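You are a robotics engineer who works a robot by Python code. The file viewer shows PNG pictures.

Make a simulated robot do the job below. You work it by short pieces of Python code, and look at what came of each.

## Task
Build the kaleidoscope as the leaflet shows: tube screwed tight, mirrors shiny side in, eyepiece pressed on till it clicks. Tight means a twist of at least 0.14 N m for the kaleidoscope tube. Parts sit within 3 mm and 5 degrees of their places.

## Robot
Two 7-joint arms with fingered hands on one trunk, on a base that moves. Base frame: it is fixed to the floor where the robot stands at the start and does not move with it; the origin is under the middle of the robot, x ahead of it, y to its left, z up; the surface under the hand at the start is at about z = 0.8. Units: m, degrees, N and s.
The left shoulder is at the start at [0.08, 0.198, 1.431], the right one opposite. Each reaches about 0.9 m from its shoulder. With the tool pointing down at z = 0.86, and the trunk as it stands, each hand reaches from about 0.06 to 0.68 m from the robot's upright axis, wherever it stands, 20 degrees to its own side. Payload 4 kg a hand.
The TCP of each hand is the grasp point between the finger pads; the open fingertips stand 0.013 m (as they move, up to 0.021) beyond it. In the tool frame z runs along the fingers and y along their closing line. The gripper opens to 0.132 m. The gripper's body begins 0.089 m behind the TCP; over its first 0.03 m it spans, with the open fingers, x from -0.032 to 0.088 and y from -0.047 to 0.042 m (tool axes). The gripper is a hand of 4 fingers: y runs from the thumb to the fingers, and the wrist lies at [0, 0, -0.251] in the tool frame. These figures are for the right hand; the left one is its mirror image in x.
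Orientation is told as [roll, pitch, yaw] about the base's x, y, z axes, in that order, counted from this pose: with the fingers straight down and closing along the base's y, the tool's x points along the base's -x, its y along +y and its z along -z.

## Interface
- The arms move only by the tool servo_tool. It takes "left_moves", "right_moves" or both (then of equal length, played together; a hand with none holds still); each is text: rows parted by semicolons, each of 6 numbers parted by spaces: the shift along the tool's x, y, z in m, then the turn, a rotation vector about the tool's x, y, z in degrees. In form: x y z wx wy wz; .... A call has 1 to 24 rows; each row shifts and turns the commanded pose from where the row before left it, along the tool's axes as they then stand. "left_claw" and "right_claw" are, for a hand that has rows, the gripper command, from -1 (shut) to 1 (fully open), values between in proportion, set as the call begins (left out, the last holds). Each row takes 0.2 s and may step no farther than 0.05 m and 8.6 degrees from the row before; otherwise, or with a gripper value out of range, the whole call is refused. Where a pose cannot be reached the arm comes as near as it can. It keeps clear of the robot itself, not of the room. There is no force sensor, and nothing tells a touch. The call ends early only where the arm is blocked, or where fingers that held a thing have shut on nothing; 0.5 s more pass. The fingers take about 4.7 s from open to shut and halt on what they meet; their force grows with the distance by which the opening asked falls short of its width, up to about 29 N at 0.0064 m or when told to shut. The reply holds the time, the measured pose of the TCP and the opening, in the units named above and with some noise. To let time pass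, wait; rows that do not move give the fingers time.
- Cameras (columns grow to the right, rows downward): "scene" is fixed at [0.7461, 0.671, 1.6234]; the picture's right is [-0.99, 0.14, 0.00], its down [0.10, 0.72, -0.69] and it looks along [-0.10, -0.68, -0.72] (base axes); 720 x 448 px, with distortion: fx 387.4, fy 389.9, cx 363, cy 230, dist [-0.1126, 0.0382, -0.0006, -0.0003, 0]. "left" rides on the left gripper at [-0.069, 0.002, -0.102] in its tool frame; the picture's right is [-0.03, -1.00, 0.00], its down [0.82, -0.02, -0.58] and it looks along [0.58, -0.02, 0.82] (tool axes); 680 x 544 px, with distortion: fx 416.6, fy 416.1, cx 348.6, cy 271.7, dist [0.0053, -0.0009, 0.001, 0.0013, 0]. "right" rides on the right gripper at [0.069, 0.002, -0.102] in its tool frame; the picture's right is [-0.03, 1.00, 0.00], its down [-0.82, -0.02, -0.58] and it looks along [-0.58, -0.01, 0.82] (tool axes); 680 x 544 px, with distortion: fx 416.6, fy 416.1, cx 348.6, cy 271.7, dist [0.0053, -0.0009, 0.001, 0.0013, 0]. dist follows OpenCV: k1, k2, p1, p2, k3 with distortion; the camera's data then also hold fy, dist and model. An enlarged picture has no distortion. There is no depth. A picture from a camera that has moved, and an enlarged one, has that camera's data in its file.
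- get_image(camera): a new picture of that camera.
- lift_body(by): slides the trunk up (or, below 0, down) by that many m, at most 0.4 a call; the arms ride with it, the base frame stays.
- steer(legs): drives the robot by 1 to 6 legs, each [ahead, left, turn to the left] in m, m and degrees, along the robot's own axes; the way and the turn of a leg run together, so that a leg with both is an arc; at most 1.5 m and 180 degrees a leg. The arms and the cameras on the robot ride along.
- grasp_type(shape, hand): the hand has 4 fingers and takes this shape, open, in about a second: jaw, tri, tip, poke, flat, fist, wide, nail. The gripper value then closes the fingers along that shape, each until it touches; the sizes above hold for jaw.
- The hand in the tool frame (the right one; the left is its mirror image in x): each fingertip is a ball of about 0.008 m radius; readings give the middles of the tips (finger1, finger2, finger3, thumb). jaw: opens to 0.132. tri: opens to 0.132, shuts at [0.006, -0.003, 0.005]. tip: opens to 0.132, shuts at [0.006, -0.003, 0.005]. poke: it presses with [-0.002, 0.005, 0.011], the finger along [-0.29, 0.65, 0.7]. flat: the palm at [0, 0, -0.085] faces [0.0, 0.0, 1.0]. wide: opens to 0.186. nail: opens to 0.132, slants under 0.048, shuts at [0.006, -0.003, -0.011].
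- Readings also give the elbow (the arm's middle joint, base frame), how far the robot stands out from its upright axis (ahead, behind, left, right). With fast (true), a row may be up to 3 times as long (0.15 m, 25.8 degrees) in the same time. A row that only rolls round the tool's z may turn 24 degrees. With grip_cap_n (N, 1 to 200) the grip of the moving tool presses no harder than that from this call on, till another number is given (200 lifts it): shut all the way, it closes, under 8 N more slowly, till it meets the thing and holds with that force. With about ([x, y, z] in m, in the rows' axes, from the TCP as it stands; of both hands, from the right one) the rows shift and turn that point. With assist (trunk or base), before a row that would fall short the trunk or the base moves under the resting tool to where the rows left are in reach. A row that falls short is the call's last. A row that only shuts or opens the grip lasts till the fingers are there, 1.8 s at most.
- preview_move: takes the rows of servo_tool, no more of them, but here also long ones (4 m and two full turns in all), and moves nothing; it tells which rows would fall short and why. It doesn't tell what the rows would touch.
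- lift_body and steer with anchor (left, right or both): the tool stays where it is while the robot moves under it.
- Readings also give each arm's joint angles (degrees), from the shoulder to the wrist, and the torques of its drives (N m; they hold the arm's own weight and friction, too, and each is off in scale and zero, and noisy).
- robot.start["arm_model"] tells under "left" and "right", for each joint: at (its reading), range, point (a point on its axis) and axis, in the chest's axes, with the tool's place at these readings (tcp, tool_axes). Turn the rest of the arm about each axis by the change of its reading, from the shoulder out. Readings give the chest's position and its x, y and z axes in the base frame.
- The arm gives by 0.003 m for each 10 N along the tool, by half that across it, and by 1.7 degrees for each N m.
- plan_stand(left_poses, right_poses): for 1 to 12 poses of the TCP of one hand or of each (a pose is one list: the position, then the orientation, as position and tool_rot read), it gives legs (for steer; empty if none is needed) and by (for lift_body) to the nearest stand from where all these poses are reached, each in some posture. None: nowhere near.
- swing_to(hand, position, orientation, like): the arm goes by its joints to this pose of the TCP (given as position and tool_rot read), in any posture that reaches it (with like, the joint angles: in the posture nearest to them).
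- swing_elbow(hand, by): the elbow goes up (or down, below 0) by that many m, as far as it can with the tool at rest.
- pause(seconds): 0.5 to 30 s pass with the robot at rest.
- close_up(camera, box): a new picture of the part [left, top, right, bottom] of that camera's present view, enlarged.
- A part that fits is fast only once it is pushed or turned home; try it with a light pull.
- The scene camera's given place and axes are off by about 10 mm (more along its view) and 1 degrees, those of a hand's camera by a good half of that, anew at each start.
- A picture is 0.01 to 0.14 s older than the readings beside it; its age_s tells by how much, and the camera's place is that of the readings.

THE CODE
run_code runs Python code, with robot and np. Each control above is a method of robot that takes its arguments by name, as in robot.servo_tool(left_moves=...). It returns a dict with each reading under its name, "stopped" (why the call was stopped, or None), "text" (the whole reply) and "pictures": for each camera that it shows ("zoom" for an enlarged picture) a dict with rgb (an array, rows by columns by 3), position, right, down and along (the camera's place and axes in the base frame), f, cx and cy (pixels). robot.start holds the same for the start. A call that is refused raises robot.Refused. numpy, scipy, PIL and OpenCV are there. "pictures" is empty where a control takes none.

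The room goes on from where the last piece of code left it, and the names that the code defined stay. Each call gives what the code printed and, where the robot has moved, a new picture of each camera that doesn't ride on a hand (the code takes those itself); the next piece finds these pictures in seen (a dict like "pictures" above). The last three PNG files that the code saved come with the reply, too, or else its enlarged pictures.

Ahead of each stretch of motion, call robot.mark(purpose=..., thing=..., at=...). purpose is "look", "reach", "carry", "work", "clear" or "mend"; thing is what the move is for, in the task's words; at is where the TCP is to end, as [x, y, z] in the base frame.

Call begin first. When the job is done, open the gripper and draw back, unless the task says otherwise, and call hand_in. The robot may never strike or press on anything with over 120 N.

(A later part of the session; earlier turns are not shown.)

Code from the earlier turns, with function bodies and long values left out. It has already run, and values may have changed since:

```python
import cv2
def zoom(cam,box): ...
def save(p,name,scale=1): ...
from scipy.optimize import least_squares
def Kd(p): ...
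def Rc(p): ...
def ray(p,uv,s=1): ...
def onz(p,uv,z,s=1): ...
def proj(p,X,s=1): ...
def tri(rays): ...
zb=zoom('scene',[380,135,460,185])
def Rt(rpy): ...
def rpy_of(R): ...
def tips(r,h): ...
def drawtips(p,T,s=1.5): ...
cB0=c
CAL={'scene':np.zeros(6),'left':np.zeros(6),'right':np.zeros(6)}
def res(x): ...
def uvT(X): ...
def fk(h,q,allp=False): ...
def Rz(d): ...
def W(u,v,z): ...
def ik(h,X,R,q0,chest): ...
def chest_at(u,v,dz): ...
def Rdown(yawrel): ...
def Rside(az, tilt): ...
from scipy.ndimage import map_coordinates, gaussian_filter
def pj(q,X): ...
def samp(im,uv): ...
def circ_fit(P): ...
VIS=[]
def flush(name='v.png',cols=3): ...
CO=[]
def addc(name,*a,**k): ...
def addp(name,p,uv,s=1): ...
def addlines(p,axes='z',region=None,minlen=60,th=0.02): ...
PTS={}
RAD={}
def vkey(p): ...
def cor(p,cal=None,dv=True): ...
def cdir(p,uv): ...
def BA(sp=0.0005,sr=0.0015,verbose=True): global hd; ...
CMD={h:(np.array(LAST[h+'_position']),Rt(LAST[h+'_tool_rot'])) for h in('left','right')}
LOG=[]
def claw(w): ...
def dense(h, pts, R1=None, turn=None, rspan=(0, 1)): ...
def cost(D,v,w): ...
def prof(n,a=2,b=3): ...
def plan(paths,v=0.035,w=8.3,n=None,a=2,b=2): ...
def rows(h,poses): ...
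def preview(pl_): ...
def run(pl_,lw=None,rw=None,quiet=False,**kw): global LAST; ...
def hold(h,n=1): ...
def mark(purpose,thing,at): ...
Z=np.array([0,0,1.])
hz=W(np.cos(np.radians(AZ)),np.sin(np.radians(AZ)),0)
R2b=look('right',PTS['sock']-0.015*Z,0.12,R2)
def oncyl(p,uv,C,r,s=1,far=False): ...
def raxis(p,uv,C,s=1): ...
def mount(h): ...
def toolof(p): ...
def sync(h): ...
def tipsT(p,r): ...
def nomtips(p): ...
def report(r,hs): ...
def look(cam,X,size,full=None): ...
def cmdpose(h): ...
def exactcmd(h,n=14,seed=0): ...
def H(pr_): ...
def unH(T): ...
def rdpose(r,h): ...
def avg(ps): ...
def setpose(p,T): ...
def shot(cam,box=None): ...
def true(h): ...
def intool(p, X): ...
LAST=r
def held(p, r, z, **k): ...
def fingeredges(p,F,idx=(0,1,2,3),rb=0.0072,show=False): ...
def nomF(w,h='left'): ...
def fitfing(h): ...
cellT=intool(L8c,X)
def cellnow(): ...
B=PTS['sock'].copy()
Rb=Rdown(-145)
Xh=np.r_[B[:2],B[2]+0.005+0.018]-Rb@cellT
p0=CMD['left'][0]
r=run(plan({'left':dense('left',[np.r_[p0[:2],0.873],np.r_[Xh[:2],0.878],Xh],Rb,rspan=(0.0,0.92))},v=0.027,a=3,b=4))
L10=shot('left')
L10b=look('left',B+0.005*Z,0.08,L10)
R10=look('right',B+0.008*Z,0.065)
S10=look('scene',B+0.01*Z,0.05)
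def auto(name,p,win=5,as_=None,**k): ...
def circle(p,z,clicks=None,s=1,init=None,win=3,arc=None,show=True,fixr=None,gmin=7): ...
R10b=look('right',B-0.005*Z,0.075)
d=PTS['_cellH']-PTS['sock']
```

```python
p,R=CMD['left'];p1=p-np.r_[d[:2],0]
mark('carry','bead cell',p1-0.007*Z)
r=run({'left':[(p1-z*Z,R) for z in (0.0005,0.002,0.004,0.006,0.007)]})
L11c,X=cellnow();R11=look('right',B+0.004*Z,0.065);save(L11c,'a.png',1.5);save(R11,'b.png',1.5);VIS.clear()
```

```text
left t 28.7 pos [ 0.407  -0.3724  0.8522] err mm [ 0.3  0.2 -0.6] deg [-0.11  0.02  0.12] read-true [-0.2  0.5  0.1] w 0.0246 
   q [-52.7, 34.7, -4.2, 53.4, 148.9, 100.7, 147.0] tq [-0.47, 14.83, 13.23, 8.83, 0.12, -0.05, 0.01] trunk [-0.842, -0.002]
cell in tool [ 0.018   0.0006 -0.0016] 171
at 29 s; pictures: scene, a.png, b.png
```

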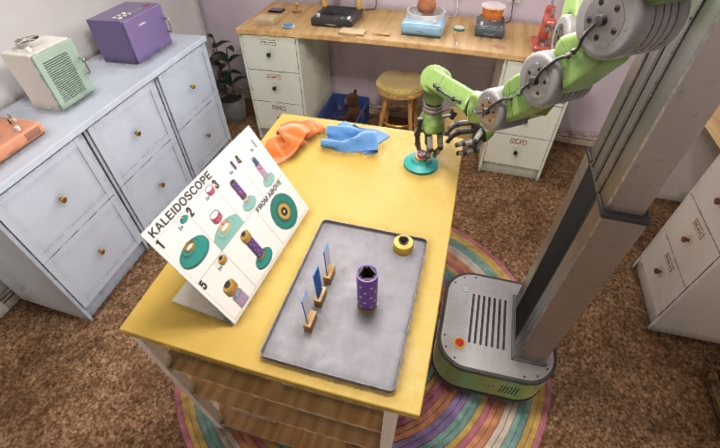

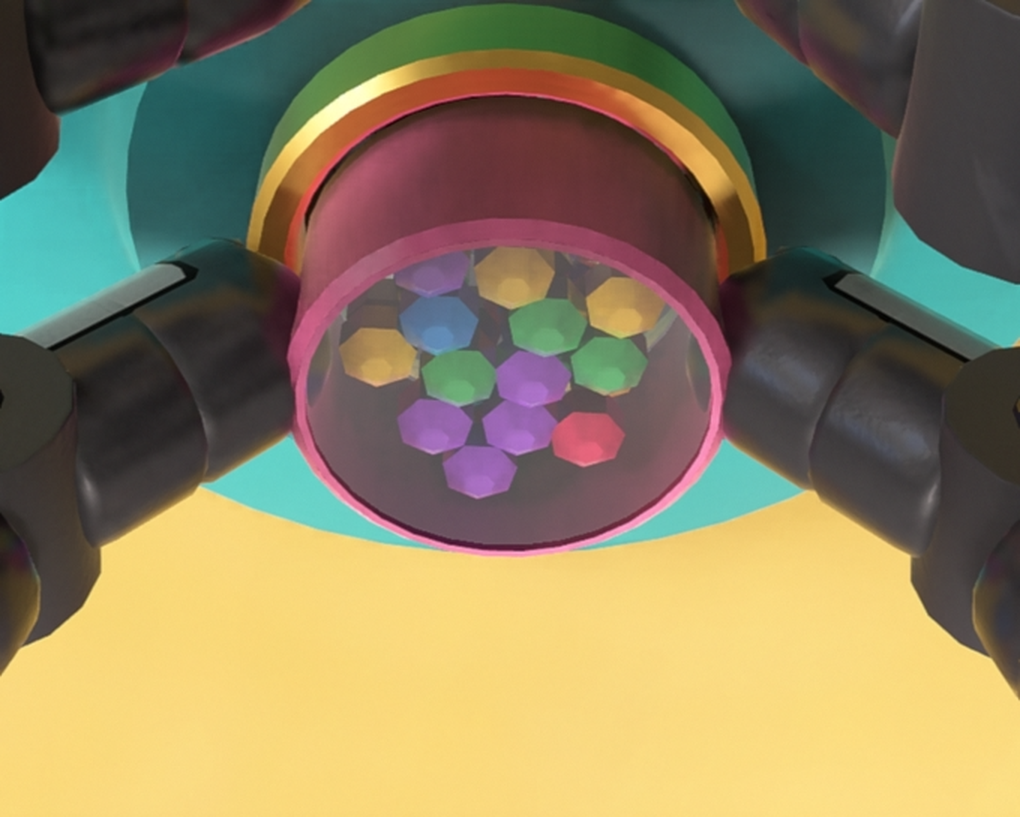

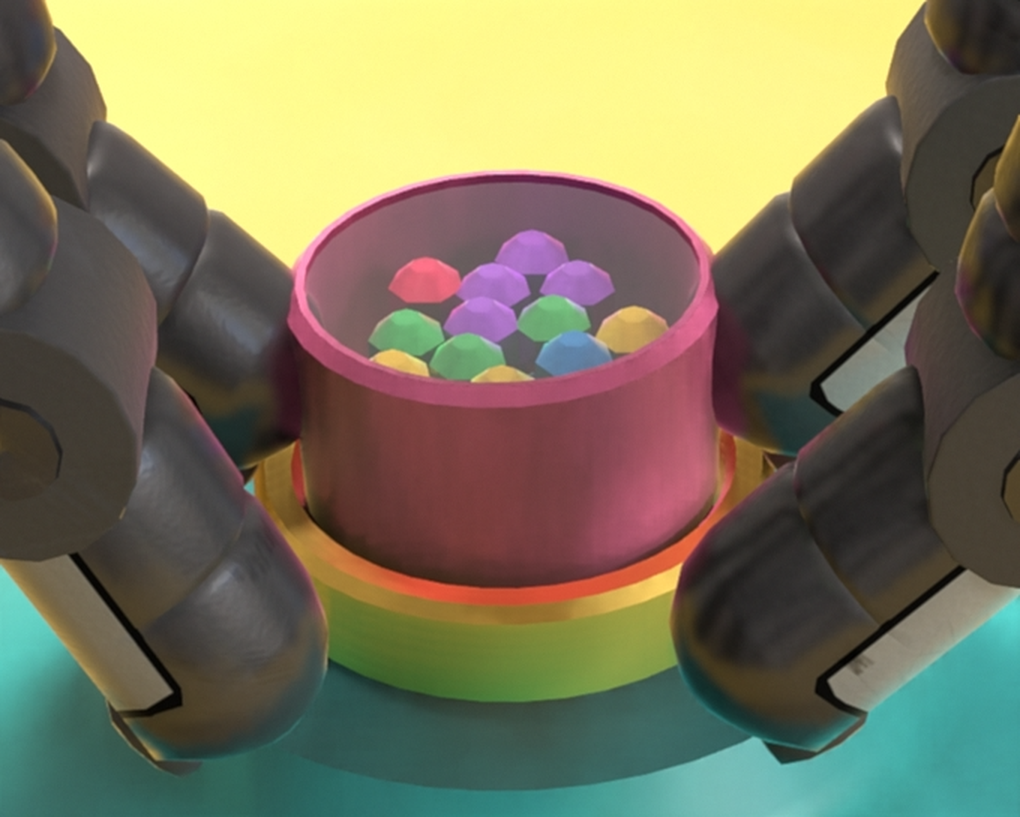

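```python
mark('clear','bead cell',CMD['left'][0])
r=run(hold('left',1),lw=0.042)
L12=look('left',B+0.005*Z,0.075);R12=look('right',B+0.002*Z,0.07);save(L12,'a.png',1.2);save(R12,'b.png',1.2)
PTS['_cellS']=PTS['floor']+0.018*Z;RAD['_cellS']=0.015
for p in (L12,R12):
    auto('_cellS',p,win=6);auto('step',p,win=8)
flush(cols=4);BA(sp=0.0006,sr=0.0012,verbose=False);print(PTS['_cellS']-PTS['step'])
```

```text
left t 29.8 pos [ 0.4065 -0.372   0.8518] err mm [-0.2  0.6 -1. ] deg [-0.1  -0.03  0.12] read-true [-0.2  0.5  0.1] w 0.0405 
   q [-52.8, 34.6, -4.2, 53.5, 148.9, 100.7, 147.1] tq [0.35, 15.54, 12.89, 8.56, 0.16, -0.12, -0.06] trunk [-0.842, -0.002]
_cellS left [ 0.424  -0.3701  0.8488] 0.01515 23
step left [ 0.4248 -0.3696  0.8306] 0.03197 103
_cellS right [ 0.4245 -0.3702  0.8488] 0.01531 17
step right [ 0.424  -0.3703  0.8306] 0.03208 67
[-0.0021 -0.0007  0.0197]
at 30 s; pictures: scene, a.png, b.png, v.png
```

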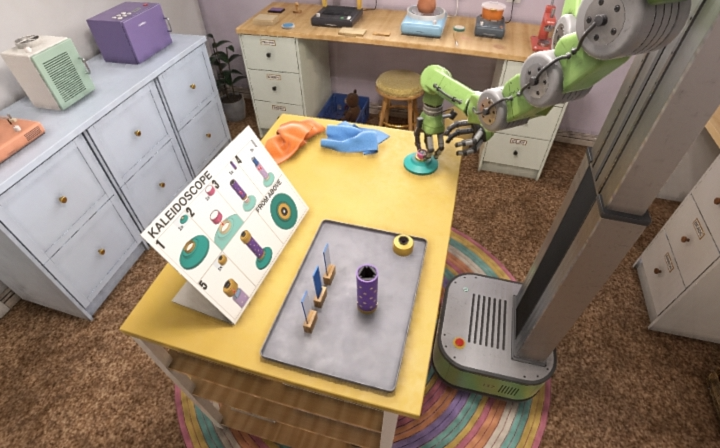

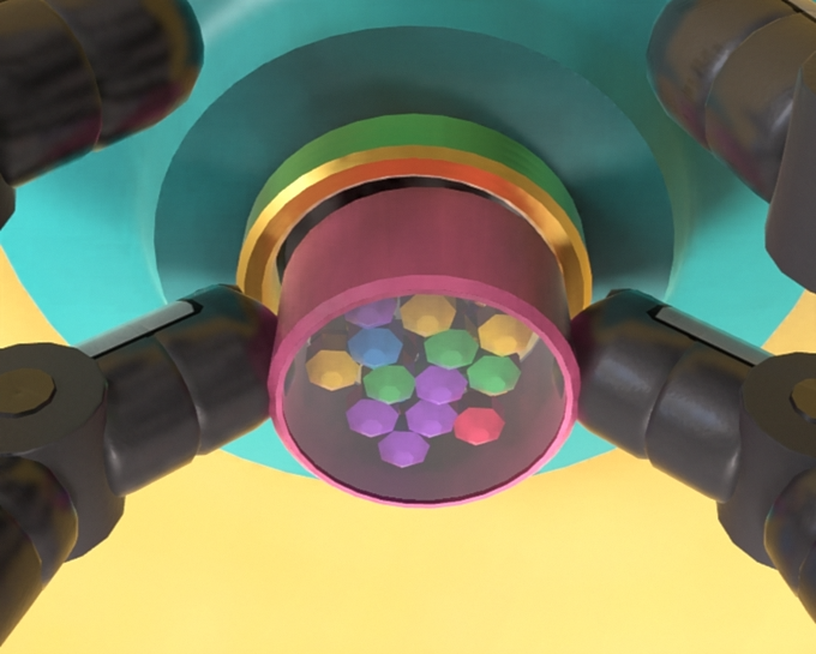

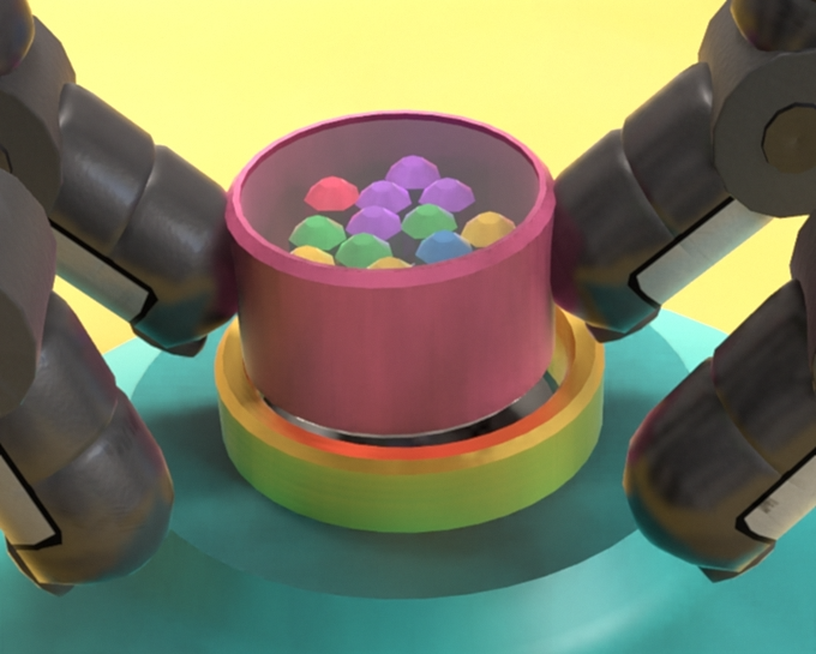

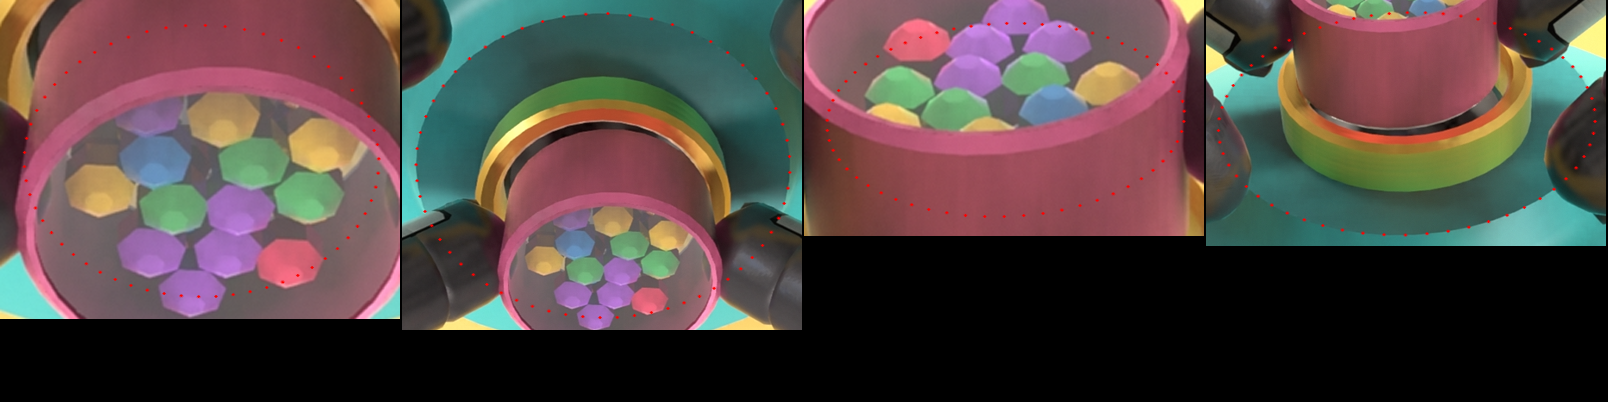

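```python
CO[:]=[(n,c) for n,c in CO if n!='_cellS']
print(LAST['text']);print([l['r']['left_fingertips'] for l in LOG[-4:]])
addc('_cellH2',L12,0.858,[(284,397),(566,397),(425,292),(425,502)],1.2,win=2)
addc('_cellH2',R12,0.858,[(239,192),(540,188),(390,114),(390,268)],1.2,win=2)
BA(sp=0.0006,sr=0.0012,verbose=False);print(PTS['_cellH2']-PTS['sock'],intool(L12,PTS['_cellH2']));VIS.clear()
save(shot('left'),'l.png');save(look('right',B+0.02*Z,0.14),'r.png',1.5)
```

```text
clock: 29.8
left_position: [0.4063, -0.3715, 0.8519]
left_tool_rot: [0.1, 0.0, -167.5]
left_grip_width: 0.0405
left_shape: tri
left_fingertips: [[-0.0173, 0.0289, 0.0053], [0.0179, 0.0218, 0.0027], [0.018, -0.0235, 0.0031], [-0.0185, -0.0287, 0.005]]
left_joint angles: [-52.8, 34.6, -4.2, 53.5, 148.9, 100.7, 147.1]
left_joint torques: [0.35, 15.54, 12.89, 8.56, 0.16, -0.12, -0.06]
left_elbow: [0.333, -0.0794, 1.1702]
right_position: [0.3095, -0.3962, 0.8647]
right_tool_rot: [-0.1, 72.1, -167.8]
right_grip_width: 0.056
right_shape: jaw
right_fingertips: [[0.0182, 0.0358, 0.0044], [-0.0182, 0.0361, 0.0049], [-0.018, -0.0367, 0.0055], [0.0182, -0.0353, 0.0055]]
right_joint angles: [81.1, -35.3, 52.2, 37.3, 102.7, -123.4, 0.2]
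right_joint torques: [0.25, 2.32, 7.0, 3.94, 0.72, 0.04, -0.03]
right_elbow: [0.1301, -0.226, 1.1482]
left joints allow a turn about the tool's z of: [320.0, -20.0]
trunk travel left (down, up): [-0.842, -0.002]
robot x, y, heading: [0.131, -0.0247, -23.1]
stands out: [0.45, 0.275, 0.291, 0.468]
chest position: [0.1294, -0.0293, 1.4383]
chest axes: [[0.9211, -0.3892, -0.0012], [0.3892, 0.9211, 0.0014], [0.0005, -0.0018, 1.0]]
[[[-0.018, 0.019, 0.005], [0.0173, 0.0221, 0.0061], [0.017, -0.0212, 0.0061], [-0.0191, -0.0207, 0.0048]], [[-0.018, 0.019, 0.005], [0.0173, 0.0221, 0.0061], [0.0184, -0.0218, 0.0043], [-0.0191, -0.0207, 0.0048]], [[-0.018, 0.019, 0.005], [0.0183, 0.0207, 0.0046], [0.0188, -0.0216, 0.0063], [-0.0191, -0.0207, 0.0048]], [[-0.0173, 0.0289, 0.0053], [0.0179, 0.0218, 0.0027], [0.018, -0.0235, 0.0031], [-0.0185, -0.0287, 0.005]]]
_cellH2 left [ 0.4227 -0.3692  0.858 ] 0.01479 168
_cellH2 right [ 0.4212 -0.3697  0.858 ] 0.01484 132
[-0.0005  0.0011  0.0179] [ 0.0182  0.0003 -0.0043]
at 30 s; pictures: l.png, r.png
```

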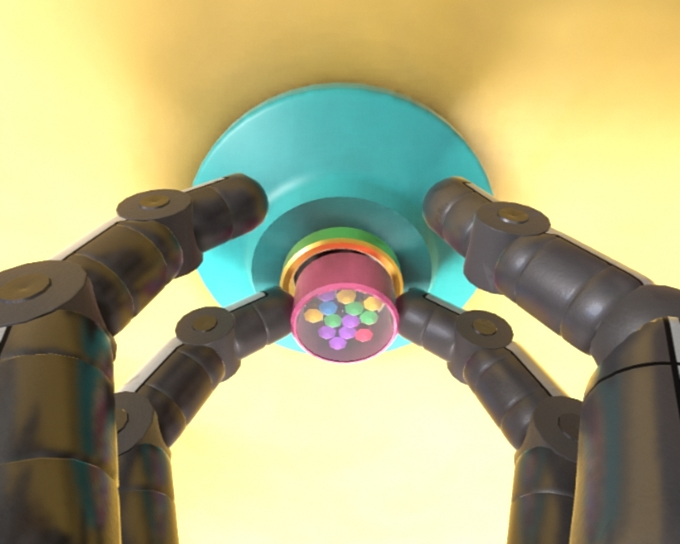

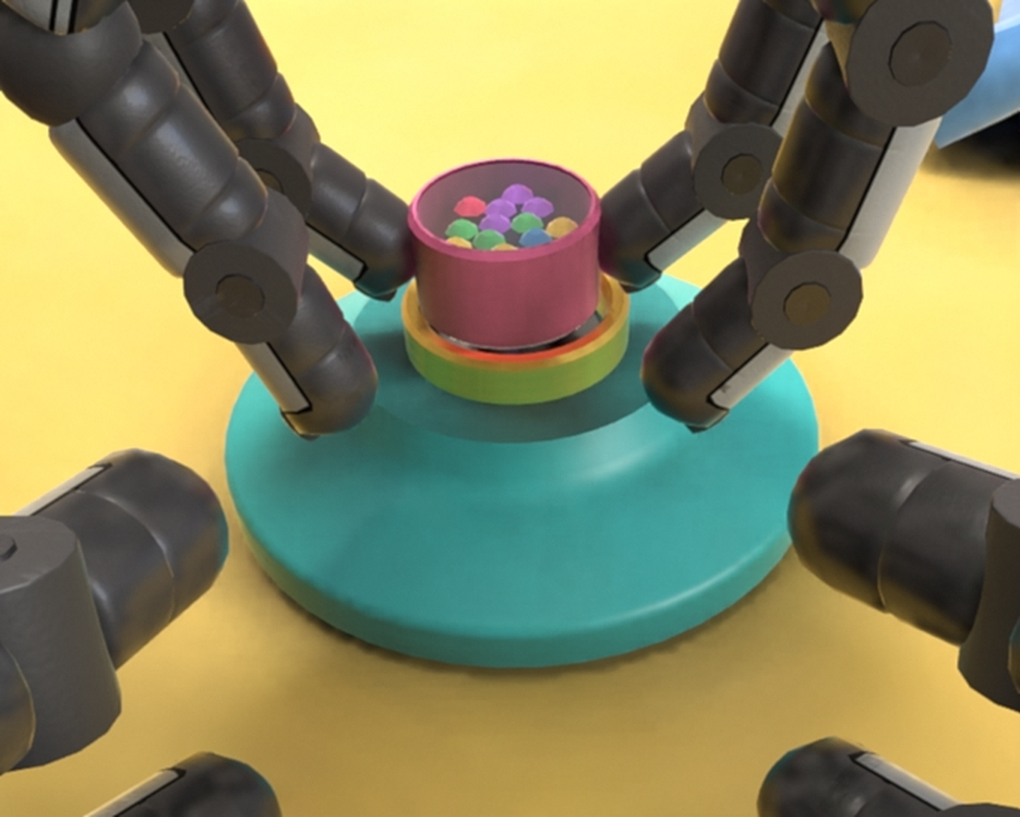

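```python
p,R=CMD['left'];p1=p+np.array([0.0003,-0.0009,0])
mark('mend','bead cell',p1-0.0035*Z)
r=run({'left':[(p1-z*Z,R) for z in (0.0007,0.0025,0.0035)]});print(r['left_fingertips'])
L13=look('left',B+0.005*Z,0.075);R13=look('right',B+0.002*Z,0.07);save(L13,'a.png',1.2);save(R13,'b.png',1.2)
```

```text
left t 30.9 pos [ 0.4079 -0.3737  0.8491] err mm [ 0.9 -0.2 -0.1] deg [-0.1  -0.01  0.14] read-true [-0.2  0.6  0.8] w 0.0399 
   q [-52.7, 35.2, -4.7, 52.3, 149.5, 99.4, 147.5] tq [0.52, 15.66, 12.44, 8.04, 0.15, -0.16, -0.06] trunk [-0.842, -0.002]
[[-0.0173, 0.0289, 0.0053], [0.0178, 0.0246, 0.005], [0.0179, -0.0245, 0.0037], [-0.0185, -0.0287, 0.005]]
at 31 s; pictures: scene, a.png, b.png
```

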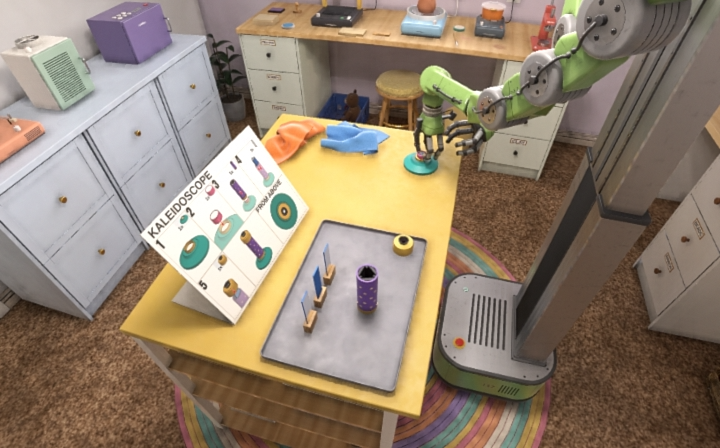

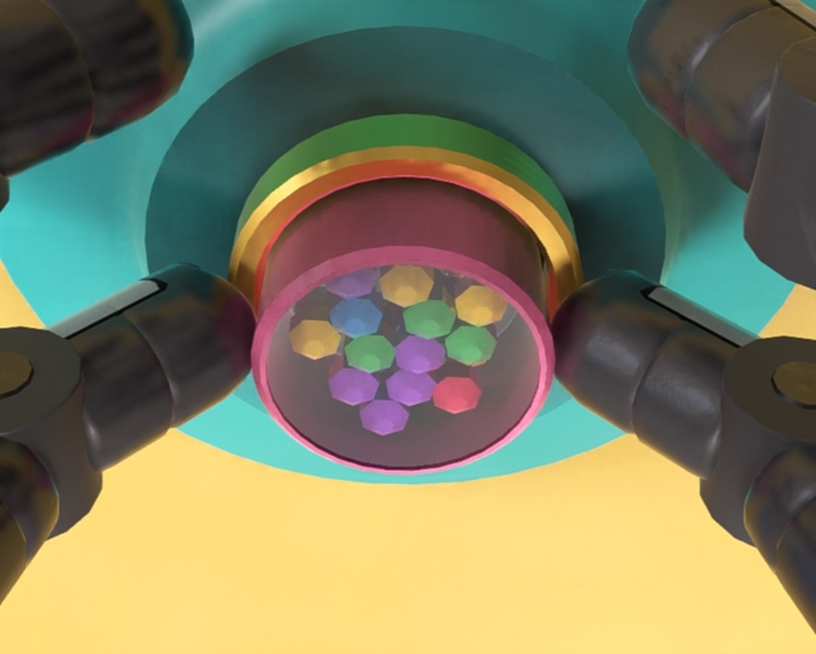

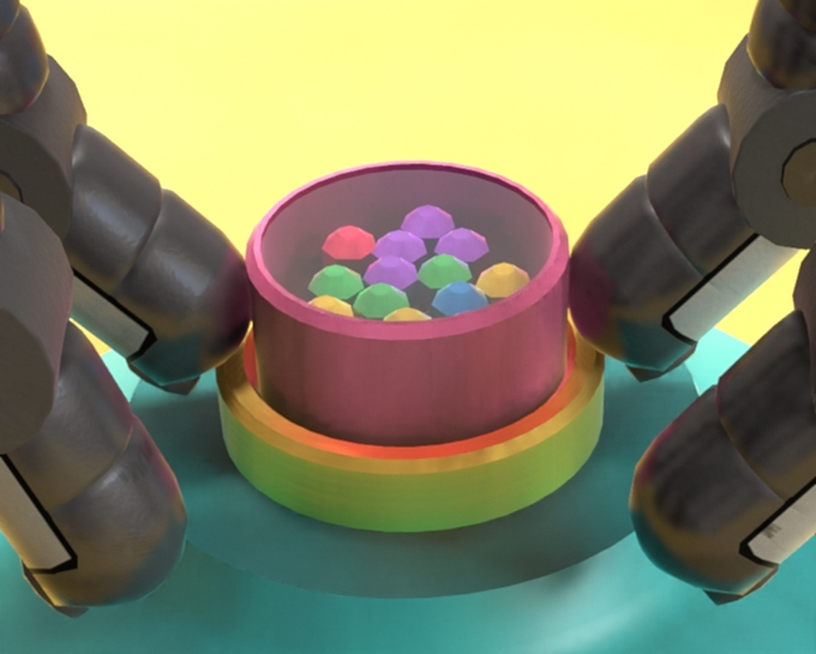

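```python
mark('clear','bead cell',CMD['left'][0])
r=run(hold('left',1),lw=0.06);print(r['left_fingertips'])
L14=look('left',B+0.005*Z,0.075);R14=look('right',B+0.002*Z,0.07);save(L14,'a.png',1.2);save(R14,'b.png',1.2)
PTS['_cellS']=PTS['step']+0.018*Z;RAD['_cellS']=0.015
for p in (L14,R14):
    auto('_cellS',p,win=6);auto('step',p,win=8)
flush(cols=4);BA(sp=0.0006,sr=0.0012,verbose=False);print(PTS['_cellS']-PTS['step'])
```

```text
left t 31.7 pos [ 0.408  -0.3737  0.849 ] err mm [ 1.  -0.2 -0.2] deg [-0.11  0.    0.14] read-true [-0.1  0.5  0.7] w 0.0594 
   q [-52.7, 35.2, -4.7, 52.4, 149.5, 99.4, 147.5] tq [0.22, 15.42, 12.74, 8.62, 0.15, -0.09, -0.05] trunk [-0.842, -0.002]
[[-0.0185, 0.0383, 0.0055], [0.018, 0.0371, 0.0046], [0.0176, -0.0375, 0.0046], [-0.0185, -0.0376, 0.0047]]
_cellS left [ 0.4256 -0.3706  0.8485] 0.01515 177
step left [ 0.4251 -0.3705  0.8305] 0.03207 138
_cellS right [ 0.4244 -0.3704  0.8485] 0.01511 175
step right [ 0.424  -0.3703  0.8305] 0.03203 141
[ 0.0005 -0.0001  0.018 ]
at 32 s; pictures: scene, a.png, b.png, v.png
```

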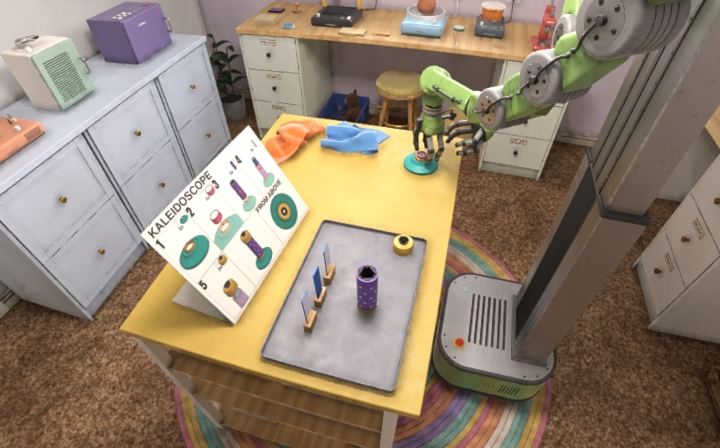

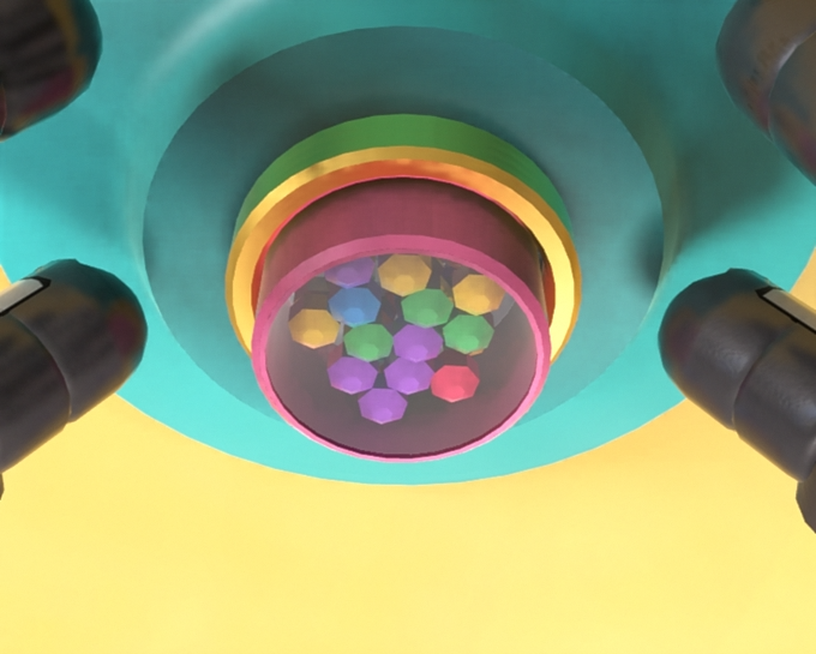

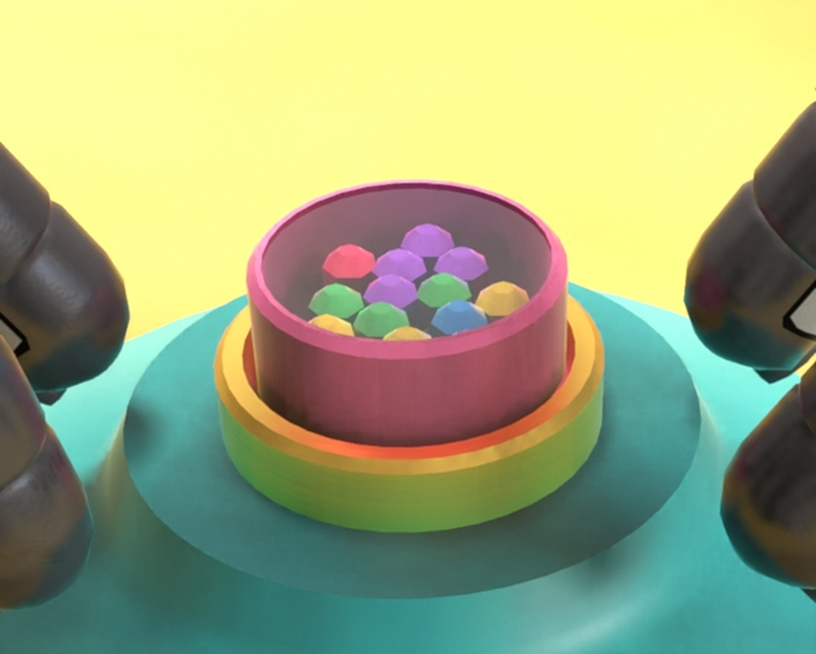

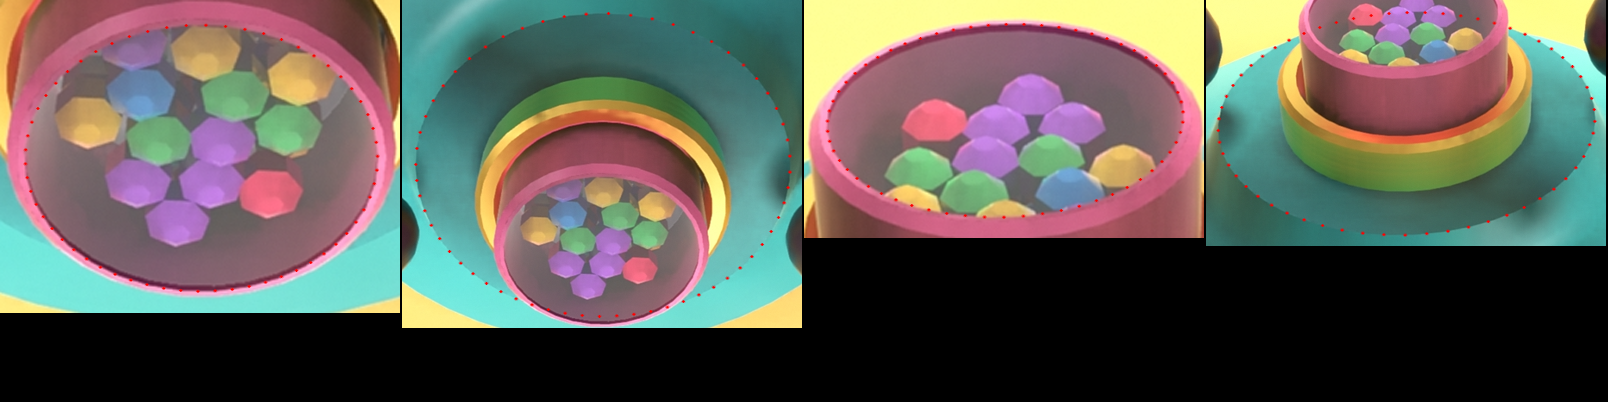

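```python
T=PTS['tubeO'].copy();G=T-0.019*Z;p0=CMD['left'][0]
P=plan({'left':dense('left',[p0+0.05*Z,np.r_[(0.35*p0+0.65*G)[:2],1.0],np.r_[G[:2],1.0],np.r_[G[:2],0.95],G],Rdown(-122),rspan=(0.08,0.85))},v=0.042,a=2,b=5)
print(np.array([np.r_[uvT(p)-uvT(T),p[2]-T[2]] for p,R in P['left']])[-12:],len(P['left']));preview(P)
```

```text
[[-0.0235 -0.2731  0.0443]
 [-0.0201 -0.2336  0.0516]
 [-0.0167 -0.1939  0.0577]
 [-0.0132 -0.154   0.0622]
 [-0.0098 -0.1138  0.0644]
 [-0.0063 -0.0737  0.0639]
 [-0.0029 -0.0337  0.0598]
 [-0.0003 -0.0032  0.0474]
 [ 0.      0.      0.0213]
 [-0.      0.      0.0012]
 [ 0.      0.     -0.0123]
 [ 0.      0.     -0.019 ]] 21
{'left': 21} every row is in reach
left fingertips at the last pose, as now bent (base frame): [[0.692, 0.118, 0.912], [0.72, 0.14, 0.912], [0.677, 0.201, 0.912], [0.647, 0.179, 0.912]]
at 32 s; pictures: scene
```

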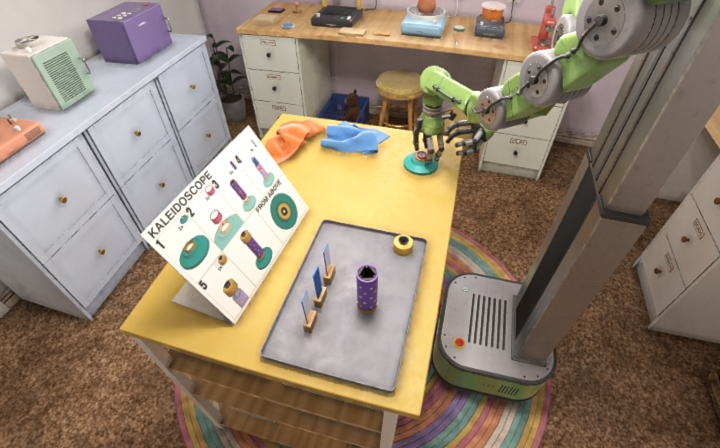

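```python
print([(p-p0).round(4) for p,R in P['left'][:2]])
mark('reach','kaleidoscope tube',G)
r=run(P);print(r['left_fingertips'])
L15=shot('left');L15t=look('left',T,0.055,L15);save(L15,'l.png')
c=auto('tubeO',L15t,win=12);o=cor(L15t)['position'];print(intool(L15t,o+(c['C']-o)*RAD['tubeO']/c['r']));flush()
save(look('scene',T,0.17),'s.png',1.5)
```

```text
[array([0.0015, 0.0029, 0.0129]), array([0.0097, 0.0186, 0.0328])]
left t 36.3 pos [0.6843 0.1599 0.9164] err mm [-0.5  0.8 -0.1] deg [-0.01  0.02  0.02] read-true [ 0.3 -0.1  1.1] w 0.0596 
   q [27.9, -4.9, 34.3, 72.3, 134.8, 127.1, 75.2] tq [0.7, 10.33, 12.56, 9.2, 0.17, -0.15, -0.01] trunk [-0.842, -0.002]
[[-0.0185, 0.0383, 0.0055], [0.0177, 0.0384, 0.0057], [0.0176, -0.0375, 0.0046], [-0.0185, -0.0376, 0.0047]]
tubeO left [0.683  0.1577 0.9355] 0.02407 177
[-0.0016  0.0007 -0.0182]
at 36 s; pictures: scene, l.png, v.png, s.png
```

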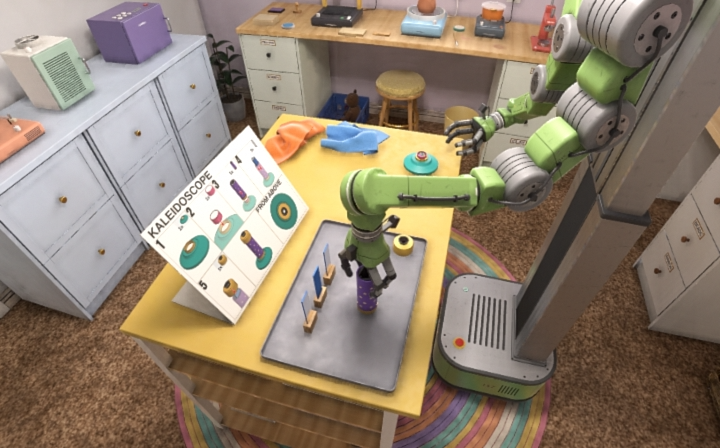

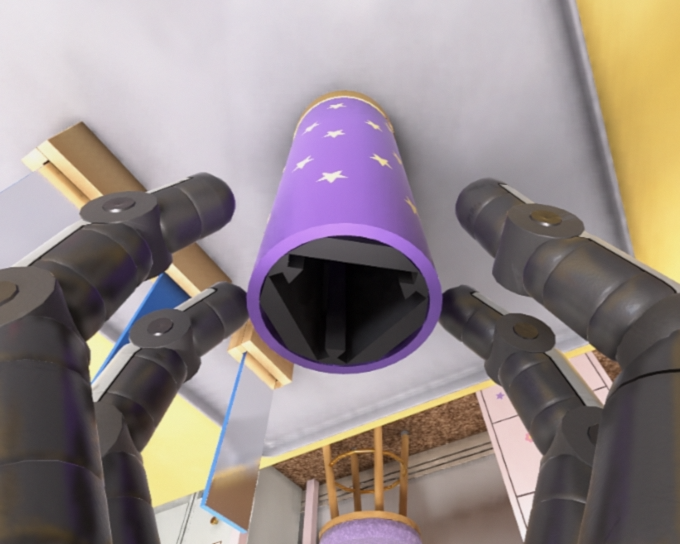

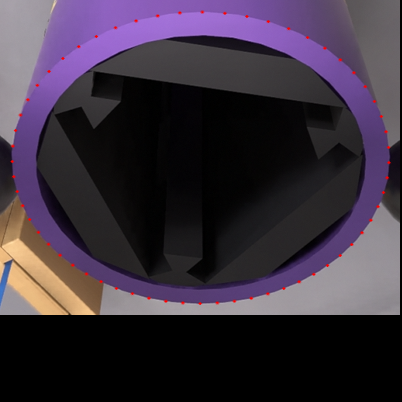

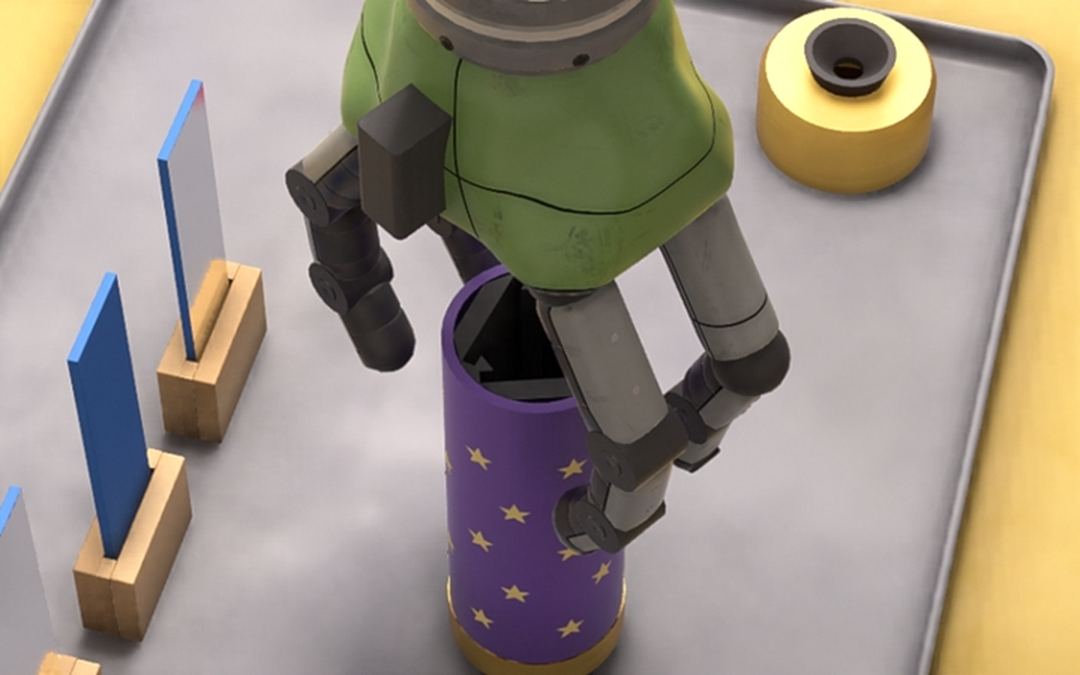

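```python
L15m=shot('left',[170,450,285,542]);save(L15m,'m.png',1.5)
print(addlines(L15,'zuv',minlen=70),addlines(shot('left',[250,390,440,542]),'z',minlen=100))
p,R=CMD['left']
r=run({'left':[(p+R@np.array([-0.0013,0.0005,0]),R)]*7},lw=0.025,grip_cap_n=20);print(r['left_fingertips'])
tubeT=np.array([0,0,-0.018])
def tubenow(win=14,show=False):
    global tubeT
    f=shot('left');T=toolof(f);X0=T[0]+T[1]@tubeT;p=look('left',X0,0.06,f)
    X,c=held(p,RAD['tubeO'],X0[2],init=[*X0[:2],RAD['tubeO']],win=win,show=show);tubeT=intool(p,X);print('tube in tool',tubeT,c['n'],'world',X);return p,X,c
L16t,X,c=tubenow();L16=shot('left');save(L16,'l.png',1.5)
```

```text
15 6
left t 37.8 pos [0.6826 0.1585 0.9158] err mm [-1.5  0.5 -0.7] deg [ 0.04 -0.03  0.09] read-true [-0.3  0.2  0.5] w 0.0328 
   q [27.7, -5.3, 34.3, 72.6, 134.9, 127.1, 75.5] tq [-0.06, 9.76, 13.25, 9.12, 0.13, -0.07, -0.05] trunk [-0.842, -0.002]
[[-0.018, 0.0216, 0.0036], [0.0184, 0.0226, 0.0058], [0.0179, -0.0237, 0.005], [-0.0193, -0.0211, 0.0042]]
tube in tool [ 0.0002  0.0006 -0.0197] 110 world [0.6836 0.158  0.9357]
at 38 s; pictures: scene, m.png, l.png
```

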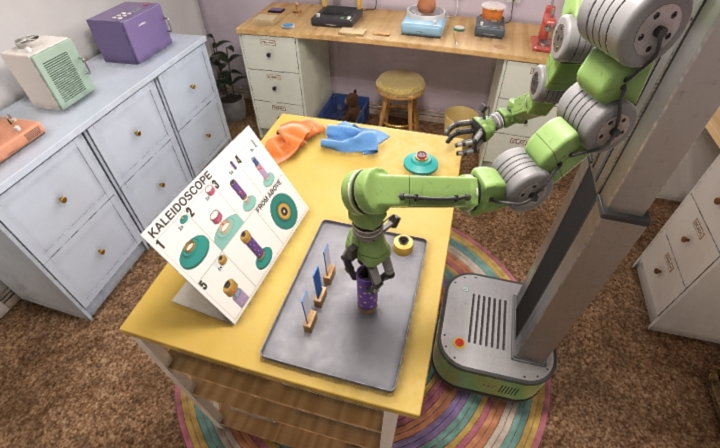

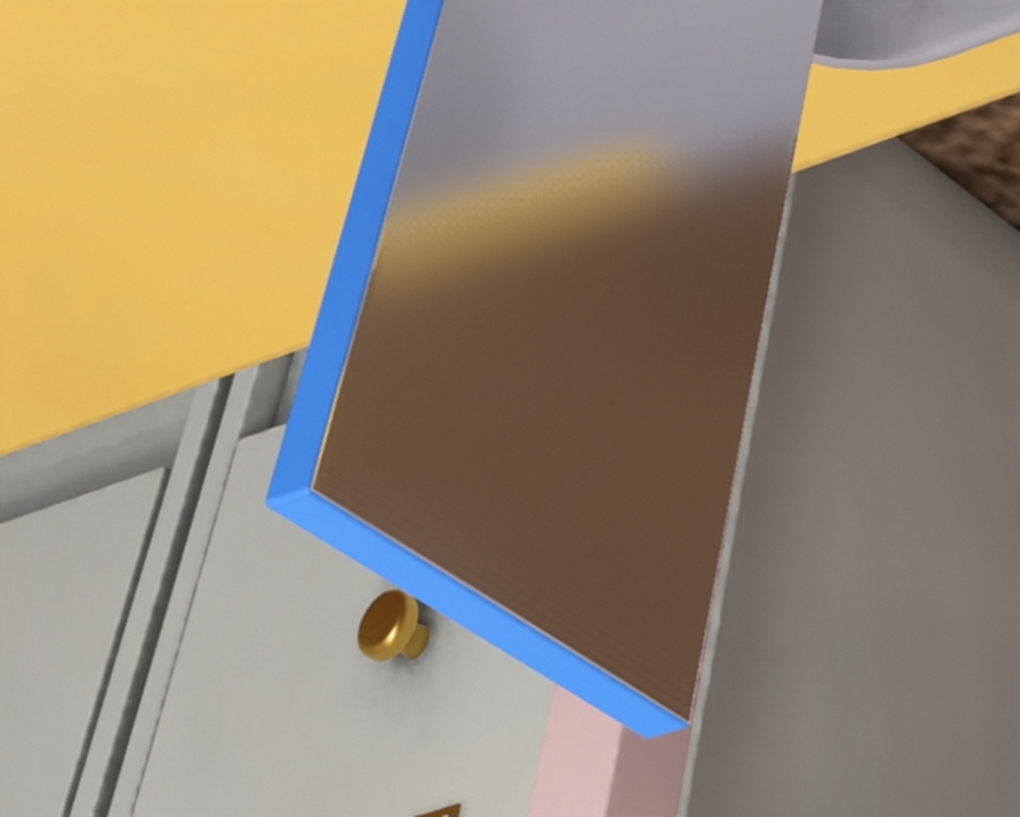

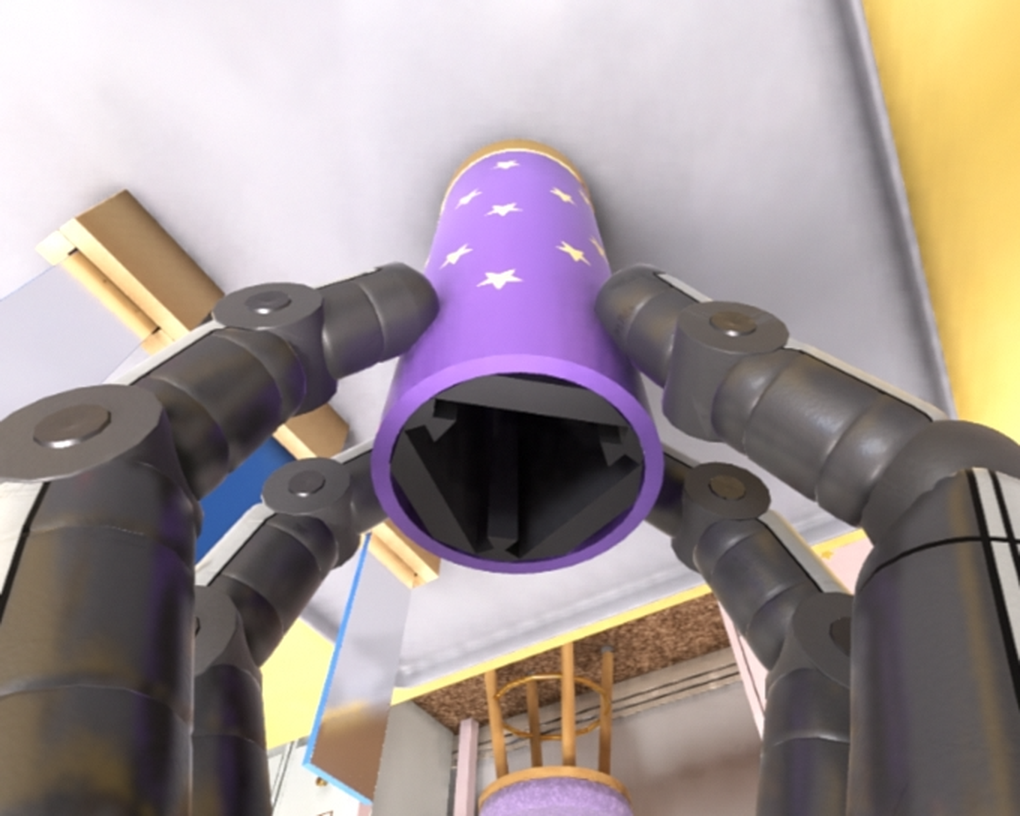

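```python
addp('Cf',L15m,(288.5,494),1.5);addp('Cn',L15m,(669,732),1.5)
BA(sp=0.0006,sr=0.0012,verbose=False);print(CAL['left'],PTS['Cf'],PTS['Cn'],PTS['tubeO'],RAD['tubeO'])
B=PTS['sock'].copy()
print('junction',raxis(R2b,(262,430),B,1.5),raxis(R2b,(745,410),B,1.5),[oncyl(R2b,(505,595),B,rr,1.5)[2] for rr in(.035,.036)],[oncyl(zb,(552,428),B,rr,1.5)[2] for rr in(.035,.036)],[oncyl(cB0,(590,305),B,rr,1.5)[2] for rr in(.035,.036)])
print('rim',[oncyl(R2b,(510,755),B,rr,1.5)[2] for rr in(.058,.06)],[oncyl(zb,(550,513),B,rr,1.5)[2] for rr in(.058,.06)],[np.linalg.norm(onz(cor(cB0),u,0.81,1.5)[:2]-B[:2]) for u in [(121,360),(580,785),(250,625)]])
Rs=CMD['right'][1]
def steady(zball): return np.r_[B[:2],zball]-0.037*hz-Rs@np.array([-0.018,0,0.005])
Xr=steady(0.831)
Rb=Rdown(-118);Xh=np.r_[B[:2],0.8525+0.130]-Rb@tubeT;p0=CMD['left'][0]
P=plan({'left':dense('left',[p0+0.04*Z,np.r_[p0[:2],0.99],np.r_[Xh[:2],0.992],Xh],Rb,rspan=(0.1,0.9)),'right':dense('right',[Xr+0.02*Z,Xr])},v=0.036,a=4,b=4)
print(np.array([np.r_[uvT(p),p[2]-0.111] for p,R in P['left']]));preview(P)
```

```text
[ 0.0006  0.0061  0.0072 -0.     -0.0021  0.0028] [0.8188 0.1803 0.9243] [0.8304 0.2078 0.9244] [0.6844 0.1586 0.9345] 0.02444536279689368
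junction (0.03551, np.float64(0.8264)) (0.03531, np.float64(0.8264)) [np.float64(0.8187702109667246), np.float64(0.8196519829785063)] [np.float64(0.8210496923571772), np.float64(0.8218095434949894)] [np.float64(0.8205586601140007), np.float64(0.8228719869373016)]
rim [np.float64(0.8115298111144026), np.float64(0.8136916677065276)] [np.float64(0.8123309054446428), np.float64(0.8139019478041812)] [np.float64(0.060338935957409016), np.float64(0.060622453447887345), np.float64(0.05900898227042788)]
[[ 0.5705  0.4091  0.8124]
 [ 0.5705  0.4091  0.8261]
 [ 0.5705  0.4091  0.8468]
 [ 0.5699  0.3991  0.8679]
 [ 0.5678  0.3651  0.8729]
 [ 0.5656  0.3309  0.8753]
 [ 0.5635  0.2966  0.877 ]
 [ 0.5613  0.2623  0.8781]
 [ 0.5592  0.2279  0.8788]
 [ 0.557   0.1936  0.8794]
 [ 0.5549  0.1593  0.8798]
 [ 0.5527  0.1249  0.88  ]
 [ 0.5506  0.0906  0.88  ]
 [ 0.5484  0.0563  0.8799]
 [ 0.5462  0.0219  0.8794]
 [ 0.5441 -0.0124  0.8786]
 [ 0.5419 -0.0467  0.8773]
 [ 0.5398 -0.081   0.8754]
 [ 0.5376 -0.1152  0.8723]
 [ 0.5359 -0.1424  0.8685]
 [ 0.5347 -0.1624  0.8636]
 [ 0.5339 -0.1747  0.8576]
 [ 0.5337 -0.1779  0.8518]]
{'left': 23, 'right': 23} every row is in reach
left fingertips at the last pose, as now bent (base frame): [[0.424, -0.398, 0.959], [0.452, -0.376, 0.958], [0.423, -0.34, 0.958], [0.396, -0.365, 0.959]]
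right fingertips at the last pose, as now bent (base frame): [[0.407, -0.411, 0.865], [0.396, -0.413, 0.831], [0.381, -0.343, 0.831], [0.392, -0.34, 0.865]]
at 38 s; pictures: scene
```

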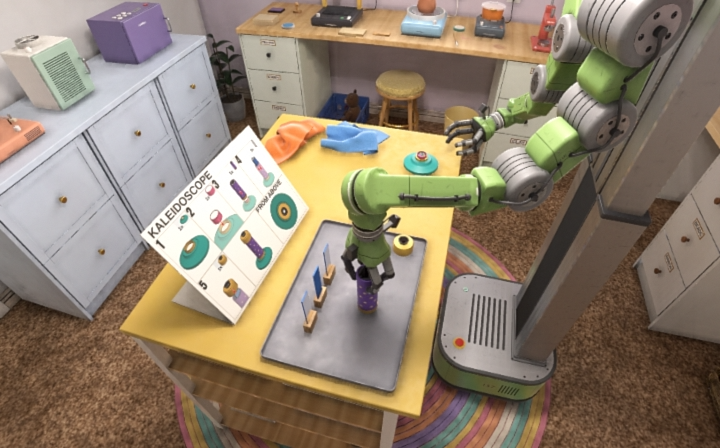

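```python
mark('carry','kaleidoscope tube',Xh)
r=run(plan({'left':dense('left',[p0+0.012*Z])},v=0.009));print(r['left_fingertips'])
L17t,X,c=tubenow(show=True);flush();L17=shot('left');save(L17,'l.png',1.5)
```

```text
left t 39.1 pos [0.6839 0.1582 0.9281] err mm [-0.1  0.3 -0.4] deg [ 0.04 -0.02  0.05] read-true [0.2 0.  0. ] w 0.0328 
   q [27.7, -5.8, 36.3, 73.1, 133.0, 130.0, 73.6] tq [0.43, 9.93, 13.31, 8.97, 0.08, -0.07, -0.04] trunk [-0.842, -0.002]
[[-0.0184, 0.0207, 0.0039], [0.0182, 0.0228, 0.0034], [0.0182, -0.0236, 0.0037], [-0.0193, -0.0211, 0.0042]]
tube in tool [ 0.0014  0.0005 -0.019 ] 129 world [0.6854 0.1584 0.9473]
at 39 s; pictures: scene, v.png, l.png
```

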